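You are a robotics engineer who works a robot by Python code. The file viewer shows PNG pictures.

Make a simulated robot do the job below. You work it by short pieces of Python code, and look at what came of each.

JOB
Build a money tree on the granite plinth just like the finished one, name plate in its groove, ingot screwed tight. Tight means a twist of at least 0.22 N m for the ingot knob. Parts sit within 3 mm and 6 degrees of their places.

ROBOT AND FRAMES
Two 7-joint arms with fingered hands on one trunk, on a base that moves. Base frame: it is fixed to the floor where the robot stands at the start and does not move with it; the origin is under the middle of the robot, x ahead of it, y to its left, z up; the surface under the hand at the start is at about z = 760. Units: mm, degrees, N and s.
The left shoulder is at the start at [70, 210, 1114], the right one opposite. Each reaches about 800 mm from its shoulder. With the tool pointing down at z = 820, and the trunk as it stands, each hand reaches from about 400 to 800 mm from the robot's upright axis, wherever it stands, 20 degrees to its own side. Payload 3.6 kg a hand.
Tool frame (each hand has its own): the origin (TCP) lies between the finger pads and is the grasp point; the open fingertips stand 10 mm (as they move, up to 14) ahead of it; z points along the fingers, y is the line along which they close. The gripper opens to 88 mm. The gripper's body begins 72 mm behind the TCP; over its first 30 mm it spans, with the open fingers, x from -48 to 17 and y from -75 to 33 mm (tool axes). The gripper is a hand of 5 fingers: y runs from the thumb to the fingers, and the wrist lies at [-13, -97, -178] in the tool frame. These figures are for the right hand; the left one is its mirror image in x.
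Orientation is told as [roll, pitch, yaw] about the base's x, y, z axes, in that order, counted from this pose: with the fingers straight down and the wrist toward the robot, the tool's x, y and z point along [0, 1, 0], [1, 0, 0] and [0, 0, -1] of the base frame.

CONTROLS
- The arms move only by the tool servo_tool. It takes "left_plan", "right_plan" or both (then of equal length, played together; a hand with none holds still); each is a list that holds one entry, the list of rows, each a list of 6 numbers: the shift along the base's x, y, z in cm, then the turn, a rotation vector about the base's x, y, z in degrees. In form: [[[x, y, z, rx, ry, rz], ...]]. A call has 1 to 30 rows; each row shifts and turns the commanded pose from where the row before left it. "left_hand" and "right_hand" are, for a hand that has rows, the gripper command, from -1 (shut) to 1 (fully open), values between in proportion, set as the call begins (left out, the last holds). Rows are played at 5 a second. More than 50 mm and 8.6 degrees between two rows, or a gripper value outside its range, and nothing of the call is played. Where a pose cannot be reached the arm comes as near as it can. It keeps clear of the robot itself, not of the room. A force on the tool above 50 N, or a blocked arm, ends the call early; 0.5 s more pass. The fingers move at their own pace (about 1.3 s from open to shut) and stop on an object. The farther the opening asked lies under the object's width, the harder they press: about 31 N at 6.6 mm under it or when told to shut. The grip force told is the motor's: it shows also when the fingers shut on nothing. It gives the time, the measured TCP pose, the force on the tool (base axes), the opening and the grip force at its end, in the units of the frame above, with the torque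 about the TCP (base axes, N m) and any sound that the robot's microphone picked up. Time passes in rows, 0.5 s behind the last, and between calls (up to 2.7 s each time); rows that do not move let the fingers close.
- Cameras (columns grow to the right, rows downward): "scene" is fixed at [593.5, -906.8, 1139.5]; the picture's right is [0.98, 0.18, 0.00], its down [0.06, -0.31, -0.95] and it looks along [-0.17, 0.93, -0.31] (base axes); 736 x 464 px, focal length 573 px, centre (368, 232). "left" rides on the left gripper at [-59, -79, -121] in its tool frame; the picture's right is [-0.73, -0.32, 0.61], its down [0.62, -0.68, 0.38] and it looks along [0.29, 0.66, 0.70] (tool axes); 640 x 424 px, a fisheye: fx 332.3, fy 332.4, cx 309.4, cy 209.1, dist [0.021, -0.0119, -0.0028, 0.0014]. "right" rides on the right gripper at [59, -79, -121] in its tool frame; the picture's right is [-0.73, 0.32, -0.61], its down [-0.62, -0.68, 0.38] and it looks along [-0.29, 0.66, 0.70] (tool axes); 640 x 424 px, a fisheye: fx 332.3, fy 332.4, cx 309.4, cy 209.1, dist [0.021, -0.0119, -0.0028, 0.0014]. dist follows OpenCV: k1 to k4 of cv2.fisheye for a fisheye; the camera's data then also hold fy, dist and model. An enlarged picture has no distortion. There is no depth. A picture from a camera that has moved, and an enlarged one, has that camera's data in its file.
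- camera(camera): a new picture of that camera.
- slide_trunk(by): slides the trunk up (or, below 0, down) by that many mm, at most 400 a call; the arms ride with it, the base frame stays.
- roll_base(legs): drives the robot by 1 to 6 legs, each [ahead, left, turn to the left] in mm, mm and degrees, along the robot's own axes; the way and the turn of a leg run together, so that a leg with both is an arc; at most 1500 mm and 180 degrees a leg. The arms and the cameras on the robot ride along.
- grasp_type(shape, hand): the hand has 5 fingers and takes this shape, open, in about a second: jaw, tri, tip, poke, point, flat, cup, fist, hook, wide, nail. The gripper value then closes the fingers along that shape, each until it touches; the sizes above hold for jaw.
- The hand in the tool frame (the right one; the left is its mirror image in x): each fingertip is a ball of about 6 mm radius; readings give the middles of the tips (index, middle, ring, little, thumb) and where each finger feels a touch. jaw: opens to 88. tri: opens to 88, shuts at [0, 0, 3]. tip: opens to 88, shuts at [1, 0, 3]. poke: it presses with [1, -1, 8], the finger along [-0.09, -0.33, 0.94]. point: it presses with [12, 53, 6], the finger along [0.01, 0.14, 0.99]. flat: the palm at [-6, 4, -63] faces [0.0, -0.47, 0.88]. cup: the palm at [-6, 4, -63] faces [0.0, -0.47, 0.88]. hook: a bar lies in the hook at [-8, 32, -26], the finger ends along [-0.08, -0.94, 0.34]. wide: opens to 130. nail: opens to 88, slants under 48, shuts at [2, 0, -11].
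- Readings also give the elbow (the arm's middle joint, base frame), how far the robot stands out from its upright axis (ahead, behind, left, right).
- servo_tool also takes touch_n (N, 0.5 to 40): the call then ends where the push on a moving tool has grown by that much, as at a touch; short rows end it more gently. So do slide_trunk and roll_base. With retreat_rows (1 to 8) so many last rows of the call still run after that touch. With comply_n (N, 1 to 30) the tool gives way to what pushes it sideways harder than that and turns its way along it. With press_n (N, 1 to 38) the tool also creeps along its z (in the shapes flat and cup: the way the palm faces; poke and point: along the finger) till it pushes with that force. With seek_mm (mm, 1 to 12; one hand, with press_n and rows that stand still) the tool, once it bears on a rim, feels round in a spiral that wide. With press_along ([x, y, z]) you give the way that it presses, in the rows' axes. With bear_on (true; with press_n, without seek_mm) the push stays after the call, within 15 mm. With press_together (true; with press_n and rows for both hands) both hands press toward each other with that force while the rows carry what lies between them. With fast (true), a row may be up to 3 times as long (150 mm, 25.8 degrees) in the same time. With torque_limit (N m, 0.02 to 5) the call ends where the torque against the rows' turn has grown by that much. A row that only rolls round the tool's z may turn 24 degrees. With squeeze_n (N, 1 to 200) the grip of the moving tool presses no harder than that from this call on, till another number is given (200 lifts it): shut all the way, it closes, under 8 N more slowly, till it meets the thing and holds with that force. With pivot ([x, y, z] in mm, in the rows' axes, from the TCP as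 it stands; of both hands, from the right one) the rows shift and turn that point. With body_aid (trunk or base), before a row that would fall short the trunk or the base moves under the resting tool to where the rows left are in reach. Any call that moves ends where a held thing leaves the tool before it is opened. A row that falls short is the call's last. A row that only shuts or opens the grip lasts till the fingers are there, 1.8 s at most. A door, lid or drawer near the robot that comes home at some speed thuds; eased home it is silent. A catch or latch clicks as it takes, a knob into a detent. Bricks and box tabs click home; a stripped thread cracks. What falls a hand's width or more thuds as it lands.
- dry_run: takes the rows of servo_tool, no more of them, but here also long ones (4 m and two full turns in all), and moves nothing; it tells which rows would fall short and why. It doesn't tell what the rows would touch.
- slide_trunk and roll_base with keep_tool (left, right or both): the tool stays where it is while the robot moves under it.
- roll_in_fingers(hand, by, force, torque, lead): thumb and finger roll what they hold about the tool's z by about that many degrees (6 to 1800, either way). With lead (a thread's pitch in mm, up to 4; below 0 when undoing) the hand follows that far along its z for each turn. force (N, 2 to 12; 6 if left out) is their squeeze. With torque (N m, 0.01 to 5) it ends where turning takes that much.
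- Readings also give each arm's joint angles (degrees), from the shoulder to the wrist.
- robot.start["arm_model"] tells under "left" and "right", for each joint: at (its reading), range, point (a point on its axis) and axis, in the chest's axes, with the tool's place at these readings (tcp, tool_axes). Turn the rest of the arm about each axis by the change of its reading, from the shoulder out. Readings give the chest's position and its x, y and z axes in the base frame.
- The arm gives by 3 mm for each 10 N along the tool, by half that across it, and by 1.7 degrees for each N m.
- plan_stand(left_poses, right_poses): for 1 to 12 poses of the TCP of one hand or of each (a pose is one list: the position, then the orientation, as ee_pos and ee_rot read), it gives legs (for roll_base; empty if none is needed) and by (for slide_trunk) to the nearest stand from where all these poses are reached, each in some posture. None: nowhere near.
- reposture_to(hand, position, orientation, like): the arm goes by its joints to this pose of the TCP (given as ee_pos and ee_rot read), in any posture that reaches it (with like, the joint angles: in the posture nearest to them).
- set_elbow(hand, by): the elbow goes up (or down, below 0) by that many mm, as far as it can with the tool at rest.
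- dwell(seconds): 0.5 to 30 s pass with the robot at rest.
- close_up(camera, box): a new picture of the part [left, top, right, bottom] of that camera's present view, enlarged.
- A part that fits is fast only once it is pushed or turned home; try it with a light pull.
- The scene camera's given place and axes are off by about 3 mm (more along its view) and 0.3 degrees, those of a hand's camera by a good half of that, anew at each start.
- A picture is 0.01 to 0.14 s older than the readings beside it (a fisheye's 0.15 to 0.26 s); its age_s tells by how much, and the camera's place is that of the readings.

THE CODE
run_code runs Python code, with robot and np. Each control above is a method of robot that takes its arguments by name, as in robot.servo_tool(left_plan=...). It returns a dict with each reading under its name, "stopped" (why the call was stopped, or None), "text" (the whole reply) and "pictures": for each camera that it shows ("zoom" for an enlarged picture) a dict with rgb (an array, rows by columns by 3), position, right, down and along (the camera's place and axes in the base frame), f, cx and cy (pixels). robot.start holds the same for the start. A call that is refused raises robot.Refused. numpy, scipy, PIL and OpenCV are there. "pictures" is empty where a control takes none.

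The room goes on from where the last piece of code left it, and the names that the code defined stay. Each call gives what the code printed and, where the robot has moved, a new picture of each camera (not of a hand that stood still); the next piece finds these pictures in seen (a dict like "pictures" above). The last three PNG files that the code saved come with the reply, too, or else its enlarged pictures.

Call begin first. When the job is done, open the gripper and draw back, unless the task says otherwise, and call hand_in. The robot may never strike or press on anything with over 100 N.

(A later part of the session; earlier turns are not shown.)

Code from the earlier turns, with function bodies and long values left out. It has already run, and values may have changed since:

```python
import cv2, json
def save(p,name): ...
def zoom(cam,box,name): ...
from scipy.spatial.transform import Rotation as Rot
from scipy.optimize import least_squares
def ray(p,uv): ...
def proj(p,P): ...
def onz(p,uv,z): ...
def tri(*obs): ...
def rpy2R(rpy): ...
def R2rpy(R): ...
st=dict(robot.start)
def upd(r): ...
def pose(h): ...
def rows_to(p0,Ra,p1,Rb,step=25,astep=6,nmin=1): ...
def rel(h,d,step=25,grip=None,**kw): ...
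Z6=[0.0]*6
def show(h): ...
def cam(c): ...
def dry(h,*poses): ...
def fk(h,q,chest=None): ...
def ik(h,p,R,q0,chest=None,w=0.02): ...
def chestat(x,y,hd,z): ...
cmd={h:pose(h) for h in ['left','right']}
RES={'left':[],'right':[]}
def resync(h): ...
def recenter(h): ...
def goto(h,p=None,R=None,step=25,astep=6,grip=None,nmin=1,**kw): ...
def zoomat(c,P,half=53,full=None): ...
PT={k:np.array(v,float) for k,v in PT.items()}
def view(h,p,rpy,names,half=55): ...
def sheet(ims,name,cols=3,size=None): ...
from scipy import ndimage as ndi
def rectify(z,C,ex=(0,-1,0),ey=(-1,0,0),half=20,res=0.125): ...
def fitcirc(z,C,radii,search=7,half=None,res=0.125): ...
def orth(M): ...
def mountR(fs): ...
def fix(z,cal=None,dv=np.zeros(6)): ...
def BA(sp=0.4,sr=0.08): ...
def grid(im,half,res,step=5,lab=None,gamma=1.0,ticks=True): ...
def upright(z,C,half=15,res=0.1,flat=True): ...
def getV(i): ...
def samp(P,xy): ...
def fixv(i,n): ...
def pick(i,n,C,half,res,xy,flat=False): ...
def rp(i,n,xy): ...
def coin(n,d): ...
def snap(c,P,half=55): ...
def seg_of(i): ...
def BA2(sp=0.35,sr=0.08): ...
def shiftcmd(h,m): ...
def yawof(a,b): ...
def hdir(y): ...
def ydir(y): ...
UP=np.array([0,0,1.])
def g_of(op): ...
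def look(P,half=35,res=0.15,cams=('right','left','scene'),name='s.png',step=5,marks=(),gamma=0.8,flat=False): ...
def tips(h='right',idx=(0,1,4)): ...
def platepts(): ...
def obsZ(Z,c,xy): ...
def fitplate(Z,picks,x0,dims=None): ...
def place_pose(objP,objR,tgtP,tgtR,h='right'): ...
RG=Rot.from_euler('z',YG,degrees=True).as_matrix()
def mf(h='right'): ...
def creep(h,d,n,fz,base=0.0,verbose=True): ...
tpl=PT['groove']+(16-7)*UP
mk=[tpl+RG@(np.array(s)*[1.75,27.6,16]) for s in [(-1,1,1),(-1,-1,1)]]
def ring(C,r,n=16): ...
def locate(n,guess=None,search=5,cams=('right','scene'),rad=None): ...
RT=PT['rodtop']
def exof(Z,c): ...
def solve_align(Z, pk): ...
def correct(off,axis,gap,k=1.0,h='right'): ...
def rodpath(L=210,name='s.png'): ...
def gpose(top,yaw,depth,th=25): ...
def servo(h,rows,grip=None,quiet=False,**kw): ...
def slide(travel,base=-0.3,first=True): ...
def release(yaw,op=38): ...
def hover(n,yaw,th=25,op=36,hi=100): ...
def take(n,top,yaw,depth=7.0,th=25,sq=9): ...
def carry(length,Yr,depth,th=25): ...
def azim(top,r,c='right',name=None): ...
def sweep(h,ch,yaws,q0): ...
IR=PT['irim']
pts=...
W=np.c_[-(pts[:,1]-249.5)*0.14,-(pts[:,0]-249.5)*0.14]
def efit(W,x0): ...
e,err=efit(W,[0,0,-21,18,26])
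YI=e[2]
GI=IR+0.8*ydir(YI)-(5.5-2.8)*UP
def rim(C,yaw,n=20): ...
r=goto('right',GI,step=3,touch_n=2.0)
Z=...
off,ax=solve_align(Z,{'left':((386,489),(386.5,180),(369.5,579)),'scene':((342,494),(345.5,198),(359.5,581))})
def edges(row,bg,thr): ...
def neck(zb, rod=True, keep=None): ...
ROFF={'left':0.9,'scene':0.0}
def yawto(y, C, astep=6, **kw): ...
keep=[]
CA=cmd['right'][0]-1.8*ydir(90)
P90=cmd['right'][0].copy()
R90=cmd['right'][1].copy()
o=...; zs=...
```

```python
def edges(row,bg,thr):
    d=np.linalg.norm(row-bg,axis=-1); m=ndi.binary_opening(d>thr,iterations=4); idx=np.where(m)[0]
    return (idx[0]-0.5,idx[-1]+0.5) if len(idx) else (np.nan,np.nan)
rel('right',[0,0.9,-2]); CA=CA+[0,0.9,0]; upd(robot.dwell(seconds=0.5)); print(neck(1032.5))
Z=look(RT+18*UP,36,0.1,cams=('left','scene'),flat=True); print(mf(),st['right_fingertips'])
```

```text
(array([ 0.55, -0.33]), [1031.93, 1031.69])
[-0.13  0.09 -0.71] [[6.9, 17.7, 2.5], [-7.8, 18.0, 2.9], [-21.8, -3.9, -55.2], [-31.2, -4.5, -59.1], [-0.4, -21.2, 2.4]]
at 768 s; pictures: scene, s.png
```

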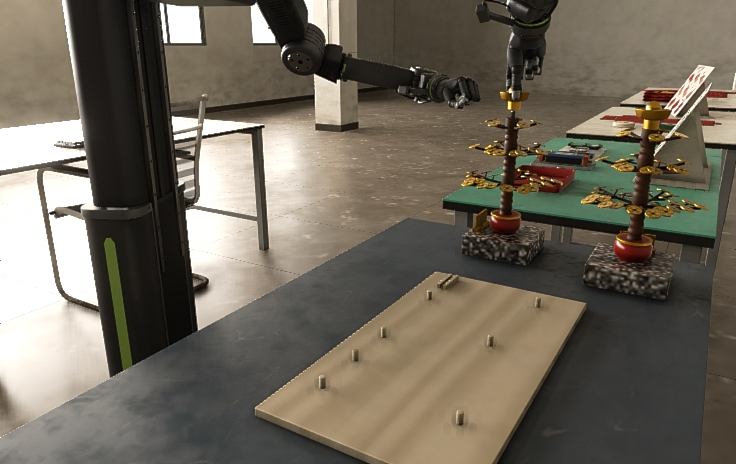

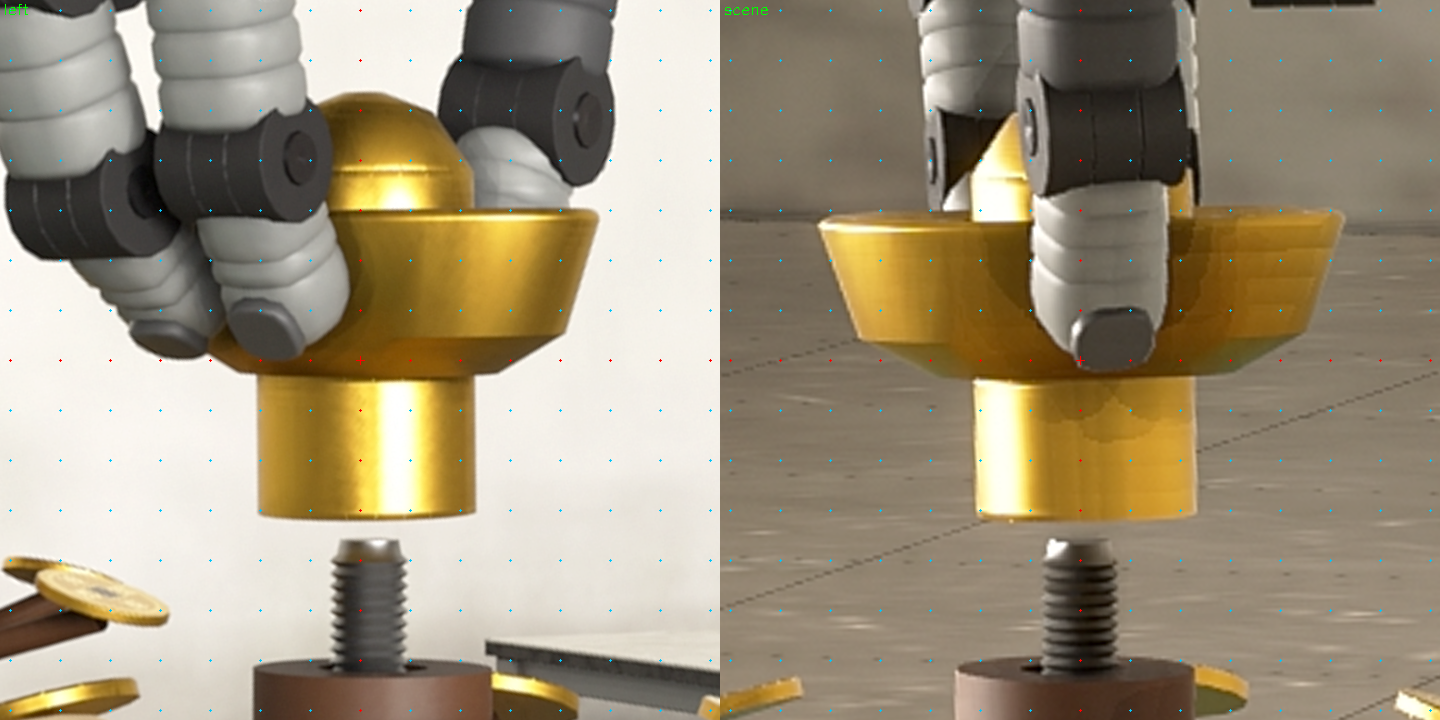

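```python
rel('right',[-0.4,0.2,0]); CA=CA+[-0.4,0.2,0]
creep('right',[0,0,-0.8],16,2.2,-0.6)
Z=look(RT+10*UP,30,0.08,cams=('left','scene'),flat=True); print(mf(),st['right_fingertips'])
```

```text
0 [ 658.88  168.81 1057.09] [ 0.02  0.05 -0.59] [-0.01, 0.0, -0.01]
1 [ 658.88  168.81 1056.29] [ 0.25 -0.13 -0.43] [0.01, -0.04, -0.05]
2 [ 658.88  168.81 1055.49] [-0.16 -0.27 -0.67] [0.01, 0.01, 0.01]
3 [ 658.88  168.81 1054.69] [ 0.17  0.13 -0.63] [0.0, -0.02, -0.02]
4 [ 658.88  168.81 1053.89] [ 0.25  0.16 -0.68] [0.0, 0.02, 0.03]
5 [ 658.88  168.81 1053.09] [-0.02 -0.19 -0.65] [-0.02, 0.01, 0.0]
6 [ 658.88  168.81 1052.29] [ 0.    0.18 -0.67] [0.0, 0.03, -0.01]
7 [ 658.88  168.81 1051.49] [ 0.4  -0.07 -0.56] [0.0, 0.0, 0.02]
8 [ 658.88  168.81 1050.69] [ 0.47  0.53 -0.43] [0.01, -0.01, 0.02]
9 [ 658.88  168.81 1049.89] [ 0.2   0.28 -0.85] [0.03, -0.03, 0.02]
10 [ 658.88  168.81 1049.09] [ 0.17  0.08 -0.82] [0.04, 0.0, 0.01]
11 [ 658.88  168.81 1048.29] [ 0.08  0.33 -0.76] [0.02, -0.01, 0.05]
12 [ 658.88  168.81 1047.49] [ 0.05  0.16 -0.65] [0.01, 0.01, 0.02]
13 [ 658.88  168.81 1046.69] [ 0.92 -0.96 -0.29] [0.03, -0.01, -0.01]
14 [ 658.88  168.81 1045.89] [ 1.23 -1.32 -0.27] [0.07, -0.01, 0.01]
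15 [ 658.88  168.81 1045.09] [ 1.26 -0.62  1.59] [0.06, -0.01, 0.02]
[ 1.31 -0.39  1.86] [[6.9, 17.7, 2.5], [-7.8, 18.0, 2.9], [-21.8, -3.9, -55.2], [-31.2, -4.5, -59.1], [0.5, -21.8, 3.1]]
at 786 s; pictures: scene, right, s.png
```

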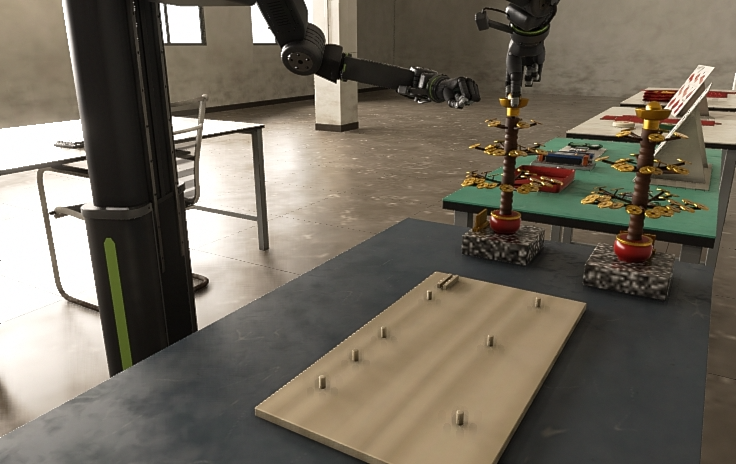

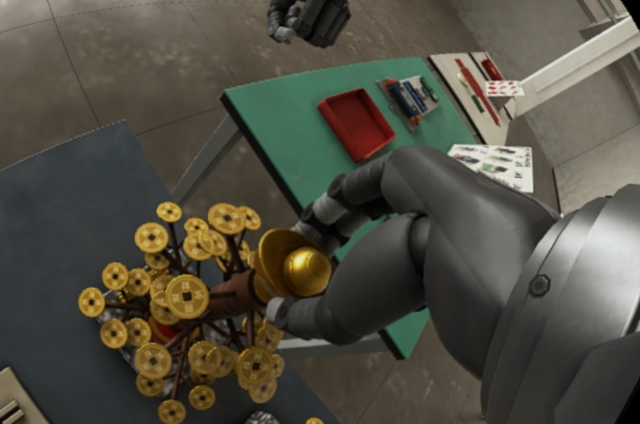

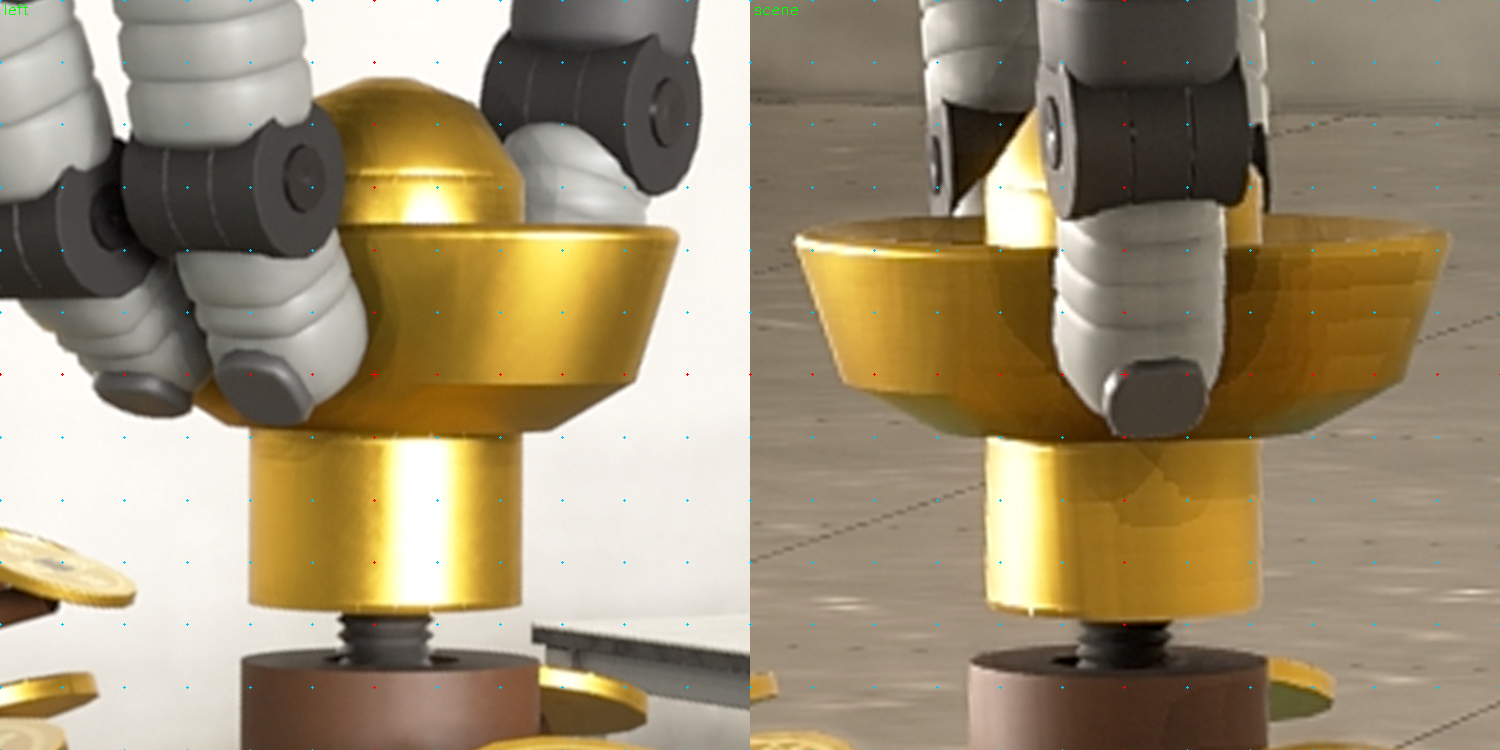

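```python
rel('right',[0.5,-0.2,0]); CA=CA+[0.5,-0.2,0]
def tq(n=4):
    T=[]
    for i in range(n):
        upd(robot.dwell(seconds=0.5)); T.append(st['right_wrist_torque'])
    return np.mean(T,0)
def gap(keep=None):
    C=np.array([RT[0],RT[1],1019.]); z=snap('left',C,53); im,P,ex=upright(z,C,16,0.05,flat=True); g=im.astype(float); n=len(g); c0=(n-1)/2
    if keep is not None: keep.append(im)
    out=[]
    for s in (-7.5,-9):
        col=g[:,int(c0+(0.9+s)/0.05)-6:int(c0+(0.9+s)/0.05)+6].mean(1); y=col[:,1]-col[:,2]
        k=int(c0-6/0.05); ref=y[k:k+20].mean()
        while k<n-1 and y[k]>0.5*ref: k+=1
        out.append(1019-(k-c0)*0.05)
    return np.mean(out)
upd(robot.dwell(seconds=0.5)); keep=[]; print('start',mf(),gap(keep))
for y in [67.5,45,22.5,0]:
    r=yawto(y,CA,astep=4.5,torque_limit=0.12); upd(robot.dwell(seconds=0.5)); print(y,mf(),st['right_wrist_torque'],gap(keep),[l for l in r['text'].split('\n') if 'sound' in l.lower()])
    if r['stopped']: break
sheet(keep,'s.png',cols=5,size=320); show('right')
```

```text
start [-0.32 -0.71  2.55] 1020.7249999999999
67.5 [ 0.69 -0.32 -0.39] [0.01, 0.0, 0.07] 1020.8 []
45 [ 0.06 -1.74 -0.43] [-0.02, 0.0, 0.02] 1020.5999999999999 []
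22.5 [-1.3  -1.63 -0.79] [-0.02, 0.01, 0.04] 1020.5 []
0 [-1.61 -1.02 -0.89] [0.01, -0.05, 0.0] 1020.45 []
right pos [660.2, 165.4, 1044.9] rot [-0.4, 1.0, 0.2] F [-2.3, -0.7, -1.6] T [0.01, -0.05, 0.0] open 25.8 gf 8.7 q [85.3, -2.3, -112.1, 69.9, 53.6, -65.1, 93.4] t 796.1
at 796 s; pictures: scene, right, s.png
```

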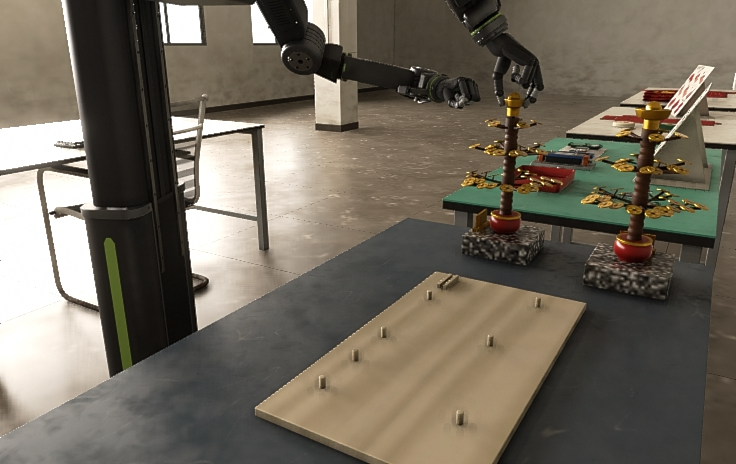

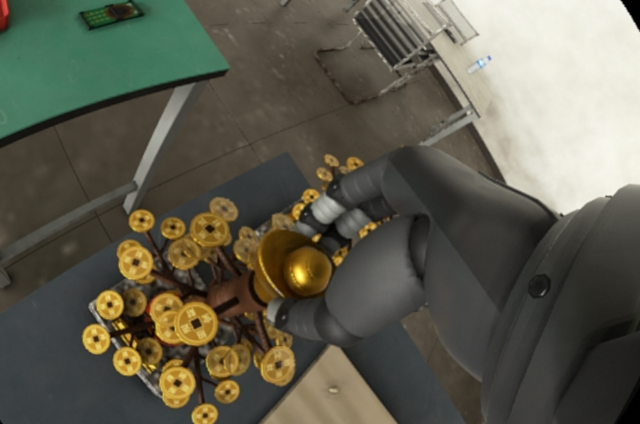

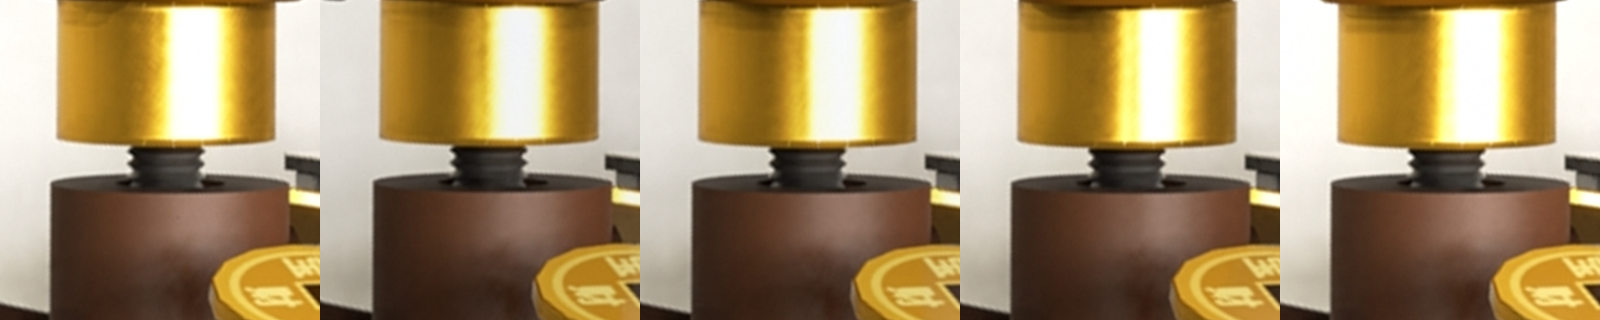

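```python
rel('right',[-0.2,-0.5,0]); CA=CA+[-0.2,-0.5,0]
def heard(r): return [l for l in r['text'].split('\n') if any(w in l.lower() for w in ('sound','click','crack','thud','heard'))]
def stroke(sq=7,tl=0.12,y1=0,dz=-0.31):
    servo('right',[Z6],grip=g_of(68)); 
    yawto(90,CA,astep=6); rel('right',[0,0,dz])
    servo('right',[Z6]*8,grip=-1,squeeze_n=sq); F0=mf(); op=st['right_opening']
    r=yawto(y1,CA,astep=4.5,torque_limit=tl); upd(robot.dwell(seconds=0.5))
    print('op',op,'F0',F0,'F1',mf(),'T',st['right_wrist_torque'],'under %.2f'%gap(),'yaw',st['right_ee_rot'][2],'j',st['right_joint angles'],heard(r)); return r
for i in range(2):
    r=stroke()
    if r['stopped']: break
    Z=look(RT+10*UP,40,0.14,cams=('left','scene'),flat=True,name='s%d.png'%i,step=10)
```

```text
op 39.0 F0 [-0.07  0.97  0.  ] F1 [0.83 0.29 0.07] T [0.01, 0.01, 0.02] under 1020.35 yaw 0.0 j [83.2, -1.6, -109.2, 70.1, 50.8, -67.1, 92.5] []
op 24.1 F0 [ 0.09  1.25 -0.01] F1 [1.59 0.38 0.  ] T [0.03, -0.04, 0.03] under 1020.10 yaw 0.0 j [83.8, -1.7, -109.6, 70.1, 51.6, -66.9, 92.5] []
at 827 s; pictures: scene, s0.png, s1.png
```

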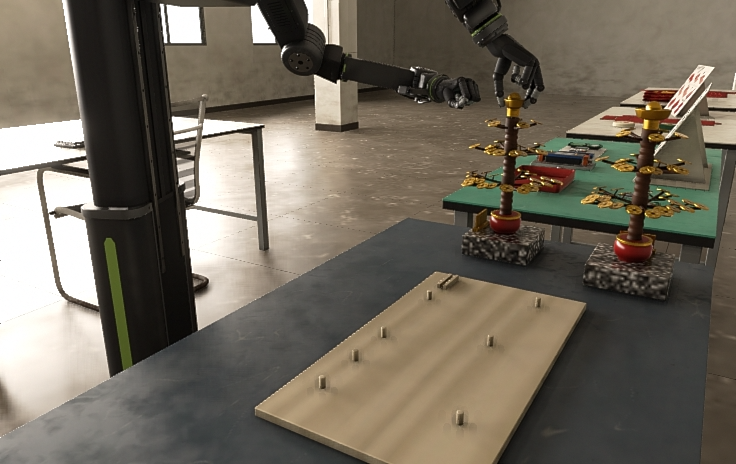

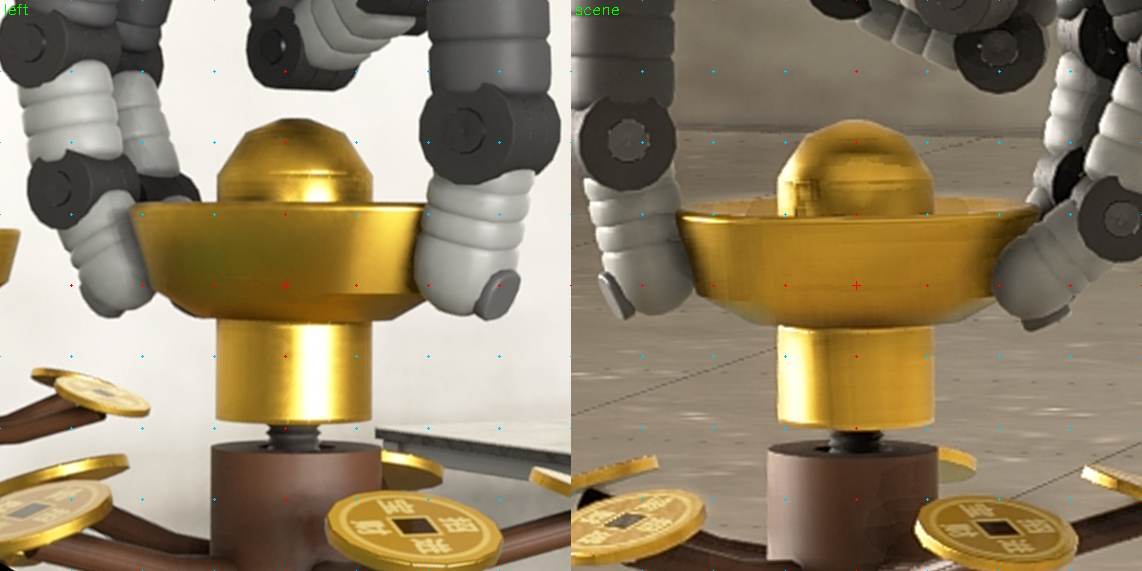

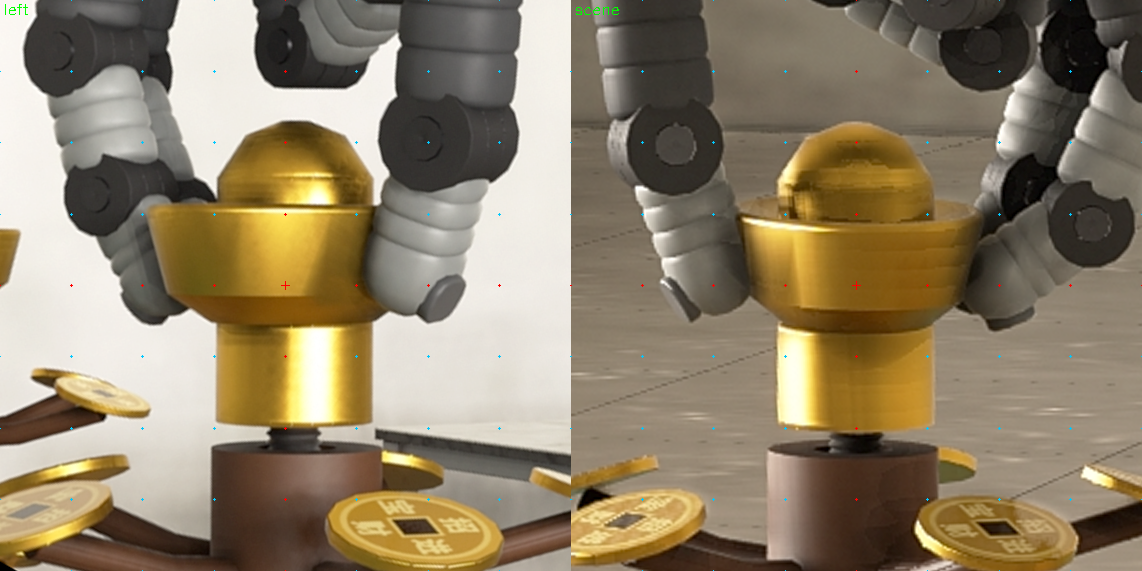

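```python
rel('right',[0.3,0.3,0]); CA=CA+[0.3,0.3,0]
for i in range(8):
    r=stroke(dz=(1.3 if i==0 else -0.31))
    if r['stopped']: break
Z=look(RT+0*UP,40,0.14,cams=('left','scene'),flat=True,step=10)
```

```text
op 41.1 F0 [-0.03  0.27 -0.12] F1 [ 1.09 -0.72  0.12] T [-0.01, -0.04, 0.02] under 1019.83 yaw 0.1 j [82.9, -1.1, -108.0, 70.4, 50.4, -67.6, 91.6] []
op 24.5 F0 [-0.18  0.56  0.03] F1 [ 1.37 -2.06  0.  ] T [-0.02, -0.05, 0.03] under 1019.38 yaw -0.2 j [84.2, -2.0, -109.7, 69.9, 52.1, -67.0, 92.5] []
op 40.4 F0 [-0.05  1.13  0.  ] F1 [ 3.1 -1.8 -0.1] T [0.04, -0.02, 0.02] under 1019.20 yaw -0.4 j [82.5, -1.5, -108.4, 69.9, 49.7, -67.6, 92.6] []
op 27.2 F0 [-0.04  0.08 -0.01] F1 [ 2.53 -0.19  0.31] T [0.01, -0.08, -0.01] under 1019.10 yaw 0.0 j [83.0, -1.6, -108.7, 70.0, 50.6, -67.3, 92.3] []
op 40.6 F0 [ 0.05  0.85 -0.24] F1 [ 4.44  1.71 -0.18] T [0.03, -0.02, 0.0] under 1018.98 yaw 0.0 j [82.8, -1.6, -108.5, 69.8, 50.4, -67.3, 92.3] []
op 27.4 F0 [-0.19  0.31  0.16] F1 [ 4.68 -0.52  0.34] T [-0.02, -0.04, 0.0] under 1018.52 yaw -0.3 j [83.1, -1.8, -108.7, 70.0, 50.4, -67.6, 92.8] []
op 37.4 F0 [-0.07  0.53  0.28] F1 [ 4.76  2.69 -0.06] T [0.0, -0.03, 0.01] under 1003.02 yaw -0.3 j [82.7, -1.7, -107.9, 69.6, 50.4, -67.8, 91.8] []
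op 33.4 F0 [-0.4   0.38  0.02] F1 [ 4.68  1.42 -0.08] T [0.05, 0.0, 0.04] under 1018.20 yaw -0.3 j [82.2, -1.8, -107.8, 69.8, 49.5, -68.2, 92.2] []
at 948 s; pictures: scene, right, s.png
```

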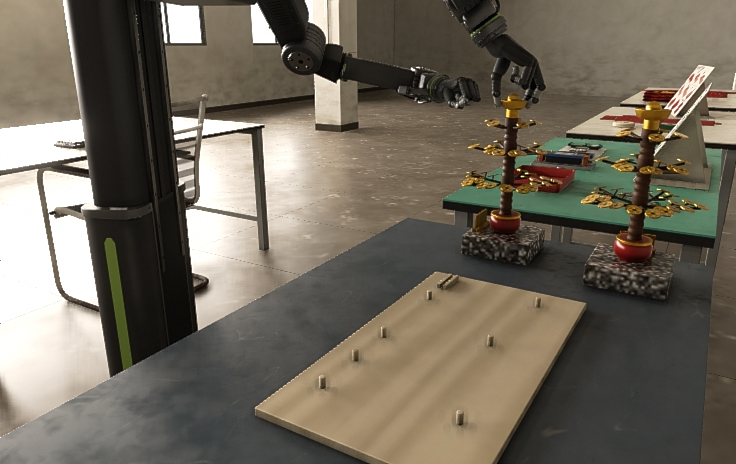

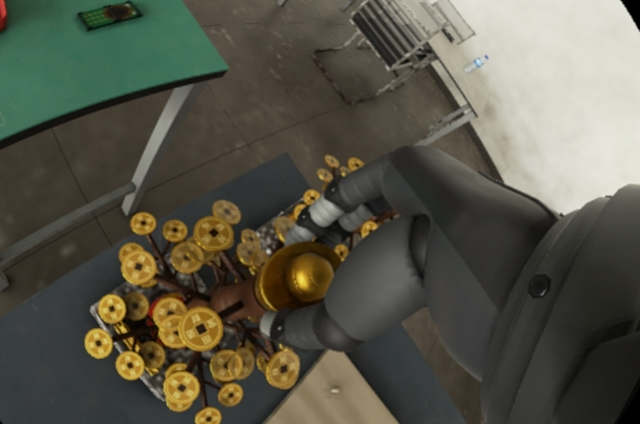

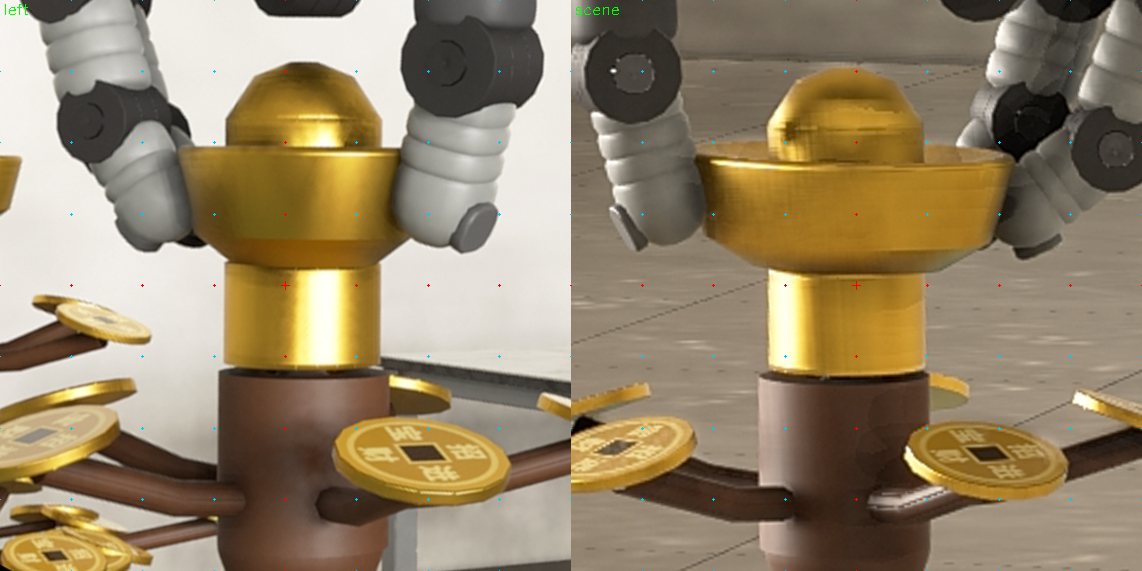

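```python
for i in range(5):
    F=mf()
    if np.hypot(*F[:2])<0.9: break
    d=np.clip(F[:2]*0.25,-1,1); servo('right',[[float(d[0]/10),float(d[1]/10),0,0,0,0]]+[Z6]*4); print(d,mf())
servo('right',[Z6]*3,grip=g_of(68)); show('right'); print(cmd['right'][0],CA,R2rpy(cmd['right'][1])); print(np.array(RES['right'])[-16:])
Z=look(RT+0*UP,40,0.14,cams=('left','scene'),flat=True,step=10)
Z=look(tpl,45,0.14,cams=('left','scene'),marks=mk+[PT['gL'],PT['gR']]+[tpl+RG@(np.array(s)*[1.75,27.6,16]) for s in [(-1,1,1),(-1,-1,1)]],step=100,name='s2.png')
```

```text
[1.  0.2] [ 4.19 -0.38  0.12]
[ 1.  -0.1] [ 3.43  0.52 -0.01]
[0.86 0.13] [ 2.43 -0.62 -0.15]
[ 0.61 -0.15] [ 2.53  0.03 -0.15]
[0.63 0.01] [ 0.88  0.22 -0.09]
right pos [660.3, 168.8, 1044.0] rot [-0.7, 0.8, -0.2] F [0.1, 0.0, 0.2] T [0.02, 0.01, 0.01] open 69.7 gf 0.0 q [79.7, -1.5, -103.8, 68.5, 47.0, -69.8, 89.1] t 955.5
[ 665.37  166.69 1043.6 ] [ 659.48  166.61 1059.89] [-0.62  0.89 -0.  ]
[[-4.18  1.79  0.17  0.3   0.62 -0.11]
 [-0.18  2.39 -0.43  0.32  0.11 -0.01]
 [-2.28  0.89 -0.23 -0.01  0.32  0.09]
 [-2.28  1.29 -0.02 -0.01  0.32  0.09]
 [-0.88  0.69 -0.92  0.22 -0.3  -0.3 ]
 [-3.48  2.19  0.98  0.09  0.12 -0.  ]
 [-3.18  2.09  1.29  0.09  0.12 -0.  ]
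 [-2.28  3.39  0.59  0.13  0.11 -0.2 ]
 [-4.28  2.29  0.49 -0.01  0.42 -0.11]
 [-4.38  2.29  0.8  -0.01  0.42 -0.11]
 [-1.48  1.59  0.8   0.12 -0.19 -0.2 ]
 [-1.98  2.   -0.4   0.02 -0.29 -0.2 ]
 [-2.68  1.59 -0.4   0.02 -0.29 -0.2 ]
 [-2.93  2.16  0.3  -0.08 -0.19 -0.3 ]
 [-3.44  2.52 -0.1  -0.08 -0.09 -0.1 ]
 [-3.27  3.21 -0.8  -0.08 -0.19 -0.2 ]]
at 957 s; pictures: scene, right, s.png, s2.png
```

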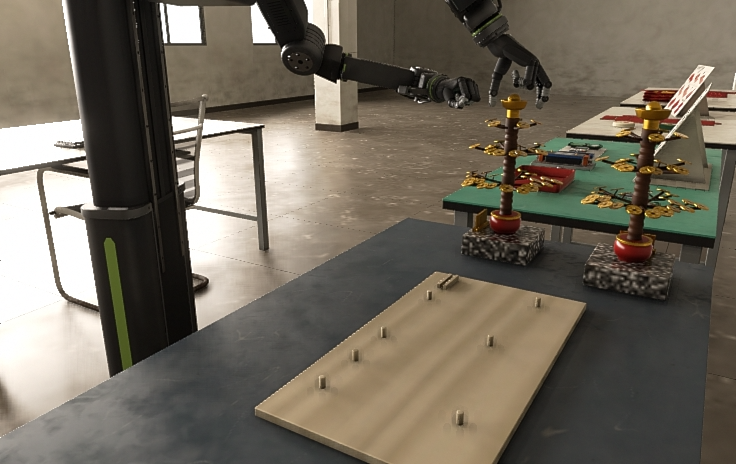

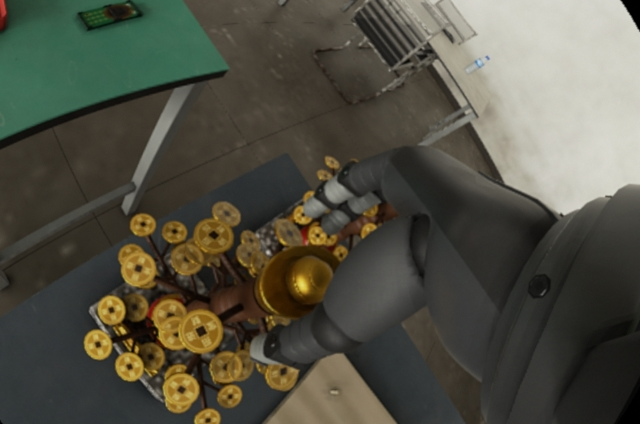

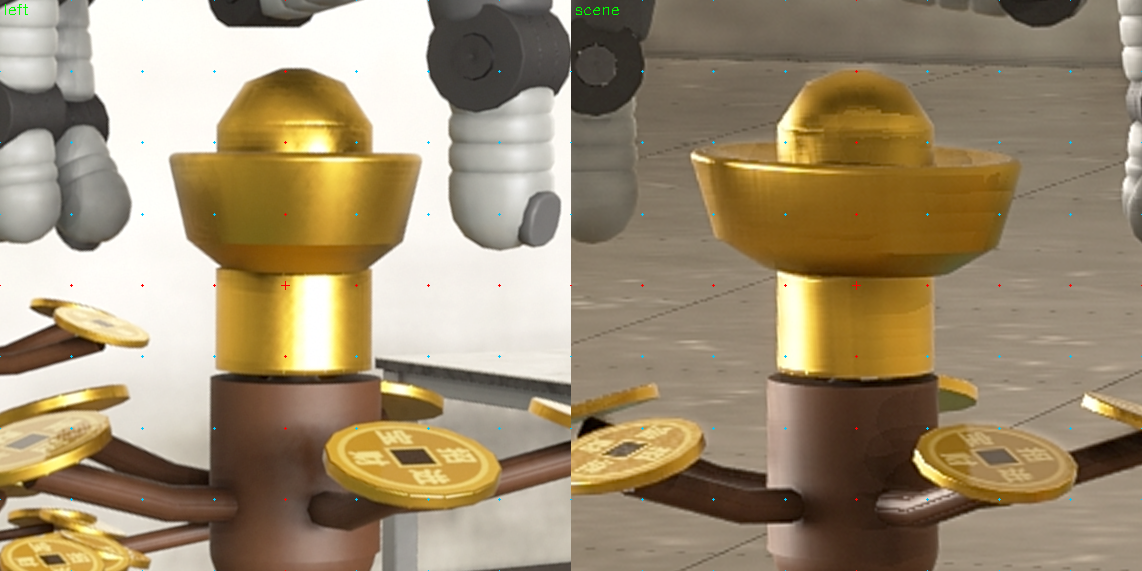

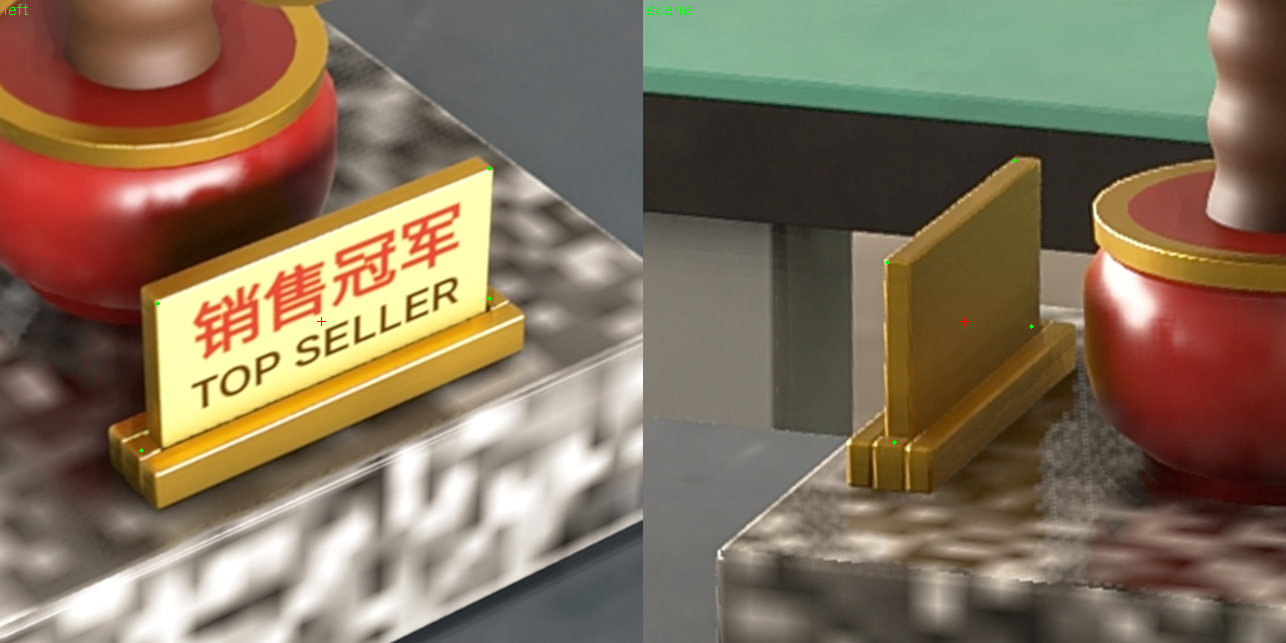

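```python
shiftcmd('right',np.array([-3.5,2.3,0,0,0,0])); RES['right']=[]
rel('right',[0,0,45],step=8,touch_n=3)
def tierfit(views,C,zt,r,guess,sub=()):
    # score the coin holes of one tier against a five-fold model, over several pictures
    out=[]
    for zf in views:
        half=r+20; res=0.25; im,P=rectify(zf,[C[0],C[1],zt-6.4],half=half,res=res); n=im.shape[0]; c0=(n-1)/2
        g=im.astype(np.float32); y=np.clip(g[...,0]+g[...,1]-2*g[...,2],0,None)
        X,Y=np.meshgrid(np.arange(81)-40,np.arange(81)-40); rr=np.hypot(X,Y)*res
        k=((rr>4)&(rr<8)).astype(np.float32); k/=k.sum(); k2=(rr<1.8).astype(np.float32); k2/=k2.sum(); S=cv2.filter2D(y,-1,k)-cv2.filter2D(y,-1,k2)
        X,Y=np.meshgrid(np.arange(n)-c0,np.arange(n)-c0); DX,DY=-Y*res,-X*res; RR=np.hypot(DX,DY); AZ=np.degrees(np.arctan2(DY,DX))
        for j in range(5):
            a=guess+72*j; m=(np.abs(RR-r)<2.5)&(np.abs((AZ-a+180)%360-180)*np.pi/180*r<7); i=np.unravel_index(np.where(m,S,-1e9).argmax(),S.shape)
            if S[i]>70: out.append(guess+(AZ[i]-a+180)%360-180)
    return np.round(out,1),np.median(out)
def full(c):
    f=cam(c); f['cam']=c
    if c!='scene': f['cmd']=cmd[c]
    return f
FV=[]
for p,rpy in [([630,90,1110],[15,0,10]),([690,100,1120],[15,0,30]),([730,-10,1130],[15,0,10]),([700,-60,1090],[20,0,0])]:
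    goto('right',p,rpy2R(rpy),step=14,astep=4); upd(robot.dwell(seconds=0.5)); FV.append(full('right'))
print(np.array(RES['right']))
m=np.mean(RES['right'],0); FVf=[fix(f,None,m) for f in FV]; recenter('right')
for n,zt,r,gs in [('big',910.3,87,68),('mid',970.3,65,33.5),('small',1016.3,43.2,76.5)]: print('mine',n,tierfit(FVf[:3],RT,zt,r,gs))
FC2=tri(pick(-1,'fin_top',[858,48,1030],40,0.2,(206,268),True),pick(10,'fin_top',[858,48,1030],40,0.2,(189,257),True))[0]; print(FC2)
for n,zt,r,gs in [('big',910.3,87,51),('mid',970.3,65,15),('small',1016.3,43.2,51)]: print('finished',n,tierfit(FVf[2:]+[fixv(15,'full'),fixv(6,'full')],[860,50.3],zt,r,gs))
ims=[]
for f in FVf[2:]:
    im,P=rectify(f,[860,50.3,800.3],half=100,res=0.35); ims.append(grid(im,100,0.35,20,gamma=0.8))
sheet(ims,'s.png',cols=2)
```

```text
[[-0.97 -1.39 -1.7  -0.18 -0.09  0.  ]
 [-0.5   0.5   1.8   0.08  0.12 -0.2 ]
 [-1.4  -0.6   0.7  -0.1   0.17 -0.4 ]
 [-0.5  -0.9   0.5   0.15  0.33 -0.2 ]
 [-2.   -0.3   0.3  -0.1   0.2   0.  ]]
mine big (array([68.4, 68.3, 69.3, 68.1, 66.9, 69. , 68.2]), np.float64(68.30834945567051))
mine mid (array([33. , 33.5, 33.7, 34.8, 34. , 32.8, 36.3, 34.3]), np.float64(33.823369101728844))
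mine small (array([77.1, 77. , 79.7, 78.8, 76.1, 74.8, 78. , 76.4]), np.float64(77.06972871584577))
[ 860.07   50.08 1017.23]
finished big (array([51.1, 51.9, 50.8, 51.5, 50.9, 51.1, 50.3, 51.8]), np.float64(51.10670120314093))
finished mid (array([15. , 16.5, 14.8, 16.4, 14.6, 15.3, 14.6, 17.4]), np.float64(15.165118575811164))
finished small (array([50. , 51.6, 49.4, 51.7, 54.2, 49.6, 50.4, 47.2, 52.5]), np.float64(50.402215790665764))
at 969 s; pictures: scene, right, s.png
```

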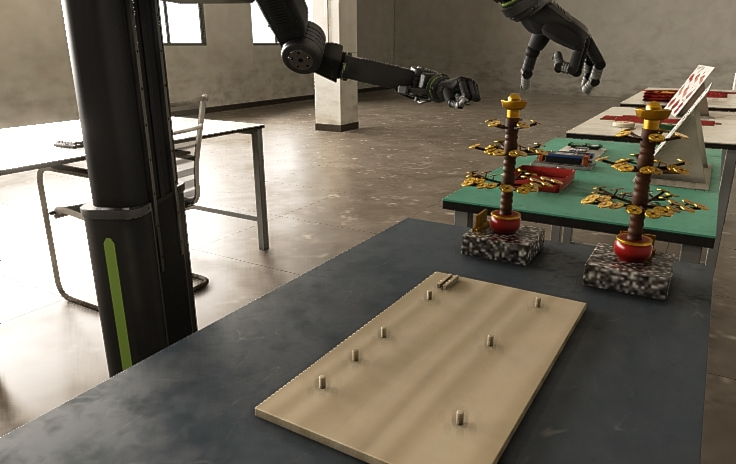

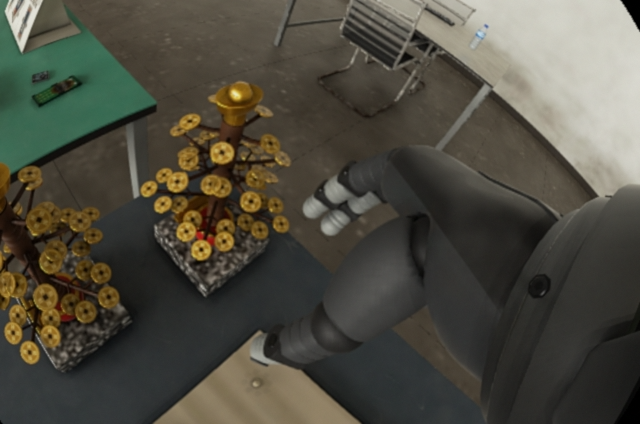

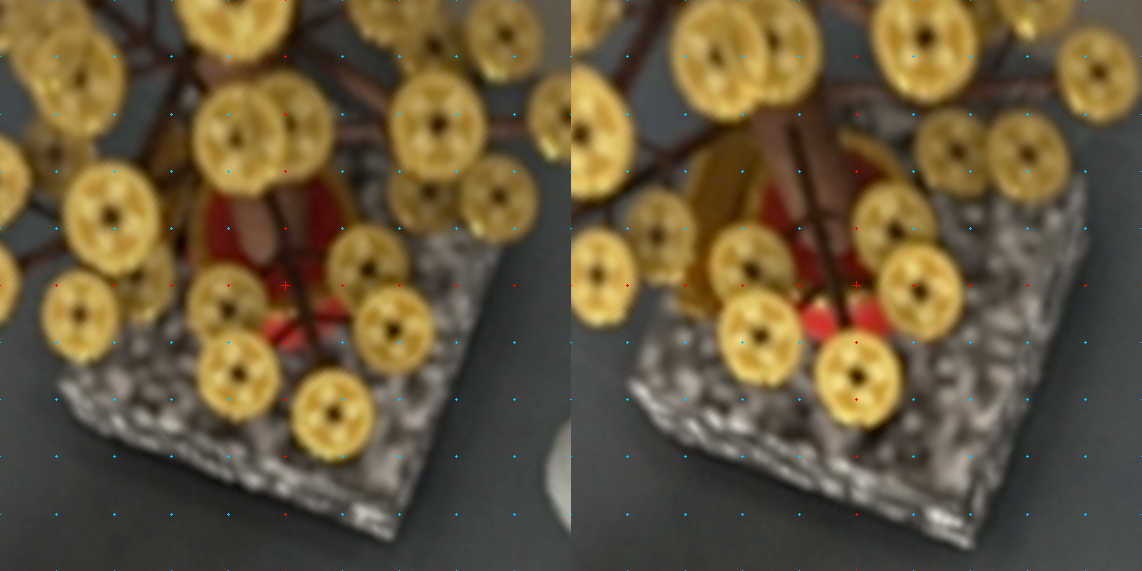

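```python
upd(robot.grasp_type(shape='poke',hand='right')); print(st['right_fingertips'])
Rn=rpy2R([25,0,42]); tipl=np.array(st['right_fingertips'][0])
def pokeat(phi,z): return np.array([RT[0]+43.5*np.cos(np.radians(phi)),RT[1]+43.5*np.sin(np.radians(phi)),z])-Rn@tipl
goto('right',pokeat(-34,1085),Rn,step=12,astep=4); goto('right',pokeat(-34,1030),step=6,touch_n=2); show('right'); print(np.array(RES['right'])[-2:])
cc=[np.array([RT[0]+43.2*np.cos(np.radians(a)),RT[1]+43.2*np.sin(np.radians(a)),1010.5]) for a in 77.1+72*np.arange(5)]
Z=look(np.array([680,135,1018.]),50,0.18,marks=cc+tips(idx=(0,)),step=100)
```

```text
[[-0.4, 12.0, 5.0], [-6.4, -2.8, -37.5], [-21.1, -5.8, -41.4], [-32.0, -6.6, -47.2], [28.4, 33.9, -25.3]]
right pos [686.1, 133.5, 1035.3] rot [25.1, 0.0, 42.2] F [-0.2, -0.9, -0.8] T [0.02, 0.0, 0.01] open 0.1 gf 0.0 q [70.4, 14.5, -90.1, 57.6, 101.5, -36.7, 1.2] t 977.3
[[0.21 1.98 0.3  0.01 0.28 0.2 ]
 [0.01 1.08 0.6  0.07 0.07 0.2 ]]
at 978 s; pictures: scene, right, s.png
```

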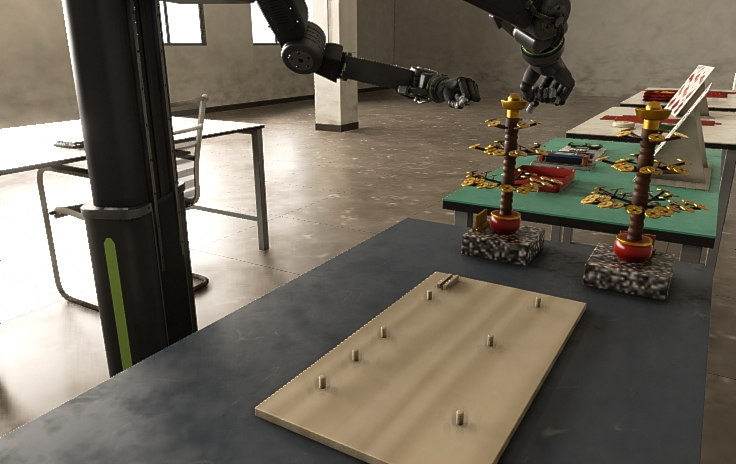

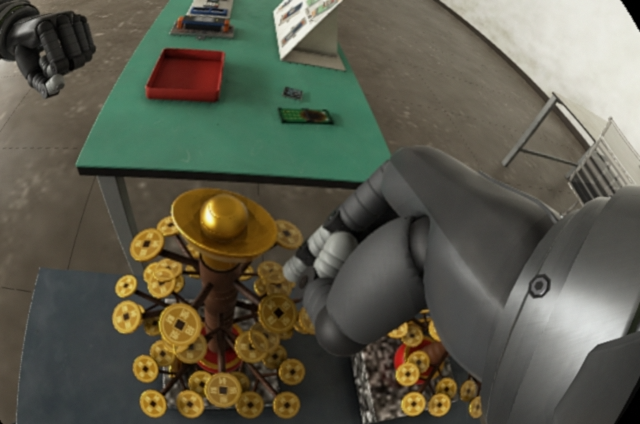

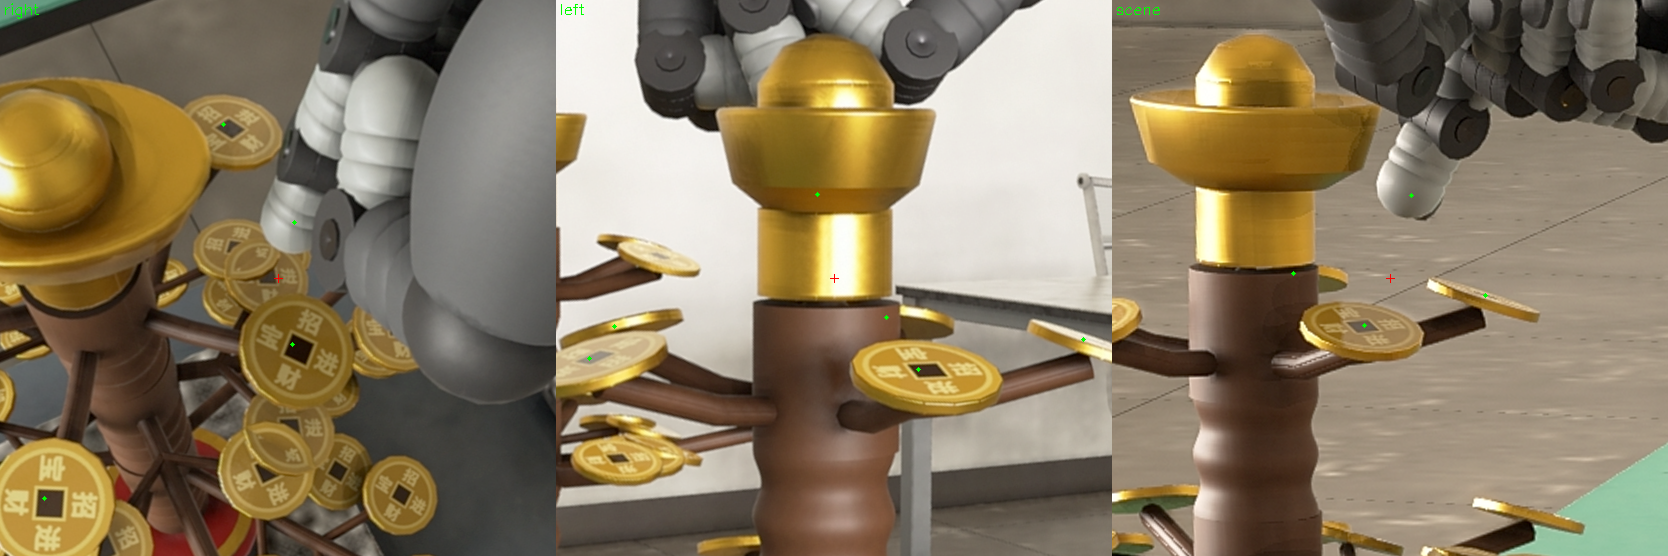

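```python
tipl=np.array(st['right_fingertips'][0]); print(tipl); shiftcmd('right',np.array([0,1.0,0.4,0,0,0]))
goto('right',pokeat(-33,1030),step=4); r=goto('right',pokeat(-33,1009.8),step=3,touch_n=1.5); show('right')
def coinx():
    C=np.array([RT[0]+43.2*np.cos(np.radians(147)),RT[1]+43.2*np.sin(np.radians(147)),1010.3]); z=snap('left',C,53)
    im,P,ex=upright(z,C,30,0.1,flat=True); return im,ex,C
upd(robot.dwell(seconds=0.5)); im0,ex0,C0=coinx(); g0=cv2.cvtColor(im0,cv2.COLOR_RGB2GRAY); T0=g0[275:325,270:370]; ims=[im0]
def turned():
    im,ex,C=coinx(); ims.append(im); S=cv2.matchTemplate(cv2.cvtColor(im,cv2.COLOR_RGB2GRAY)[255:345],T0,cv2.TM_CCOEFF_NORMED); _,mx,_,loc=cv2.minMaxLoc(S)
    t=np.array([-np.sin(np.radians(146)),np.cos(np.radians(146)),0]); return np.degrees((loc[0]-270)*0.1/(t@ex)/43.2),mx
if not r['stopped']:
    for phi in [-40,-43,-45,-46.5,-48,-49.5,-51,-52,-53,-54,-55,-56]:
        goto('right',pokeat(phi,1009.8),step=0.6); upd(robot.dwell(seconds=0.5)); d,mx=turned(); print(phi,round(d,1),round(mx,2),mf())
        if d<-6.2 or np.abs(mf()).max()>2: break
sheet([ims[0],ims[-1]],'s2.png',cols=2)
Z=look(np.array([680,135,1018.]),50,0.18,marks=cc+tips(idx=(0,)),step=100)
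```

```text
[2.2 0.  2.9]
right pos [695.6, 139.8, 1010.2] rot [25.0, 0.0, 42.2] F [0.1, 0.0, 0.4] T [0.03, 0.02, 0.0] open 0.1 gf 0.1 q [67.0, 9.2, -86.6, 47.1, 103.9, -37.9, -7.4] t 981.2
-40 0.1 1.0 [-0.34 -0.2   0.1 ]
-43 0.1 1.0 [0.36 0.24 0.  ]
-45 0.1 1.0 [-0.07 -0.42  0.1 ]
-46.5 -1.1 0.99 [-0.02  0.34 -0.02]
-48 -2.9 0.98 [-0.05  0.09  0.05]
-49.5 -3.4 0.96 [ 0.14 -0.31  0.05]
-51 -6.2 0.93 [-0.06 -0.22 -0.04]
-52 -6.2 0.93 [ 0.06 -0.36  0.16]
-53 -8.3 0.91 [ 0.19 -0.37  0.1 ]
at 995 s; pictures: scene, right, s2.png, s.png
```

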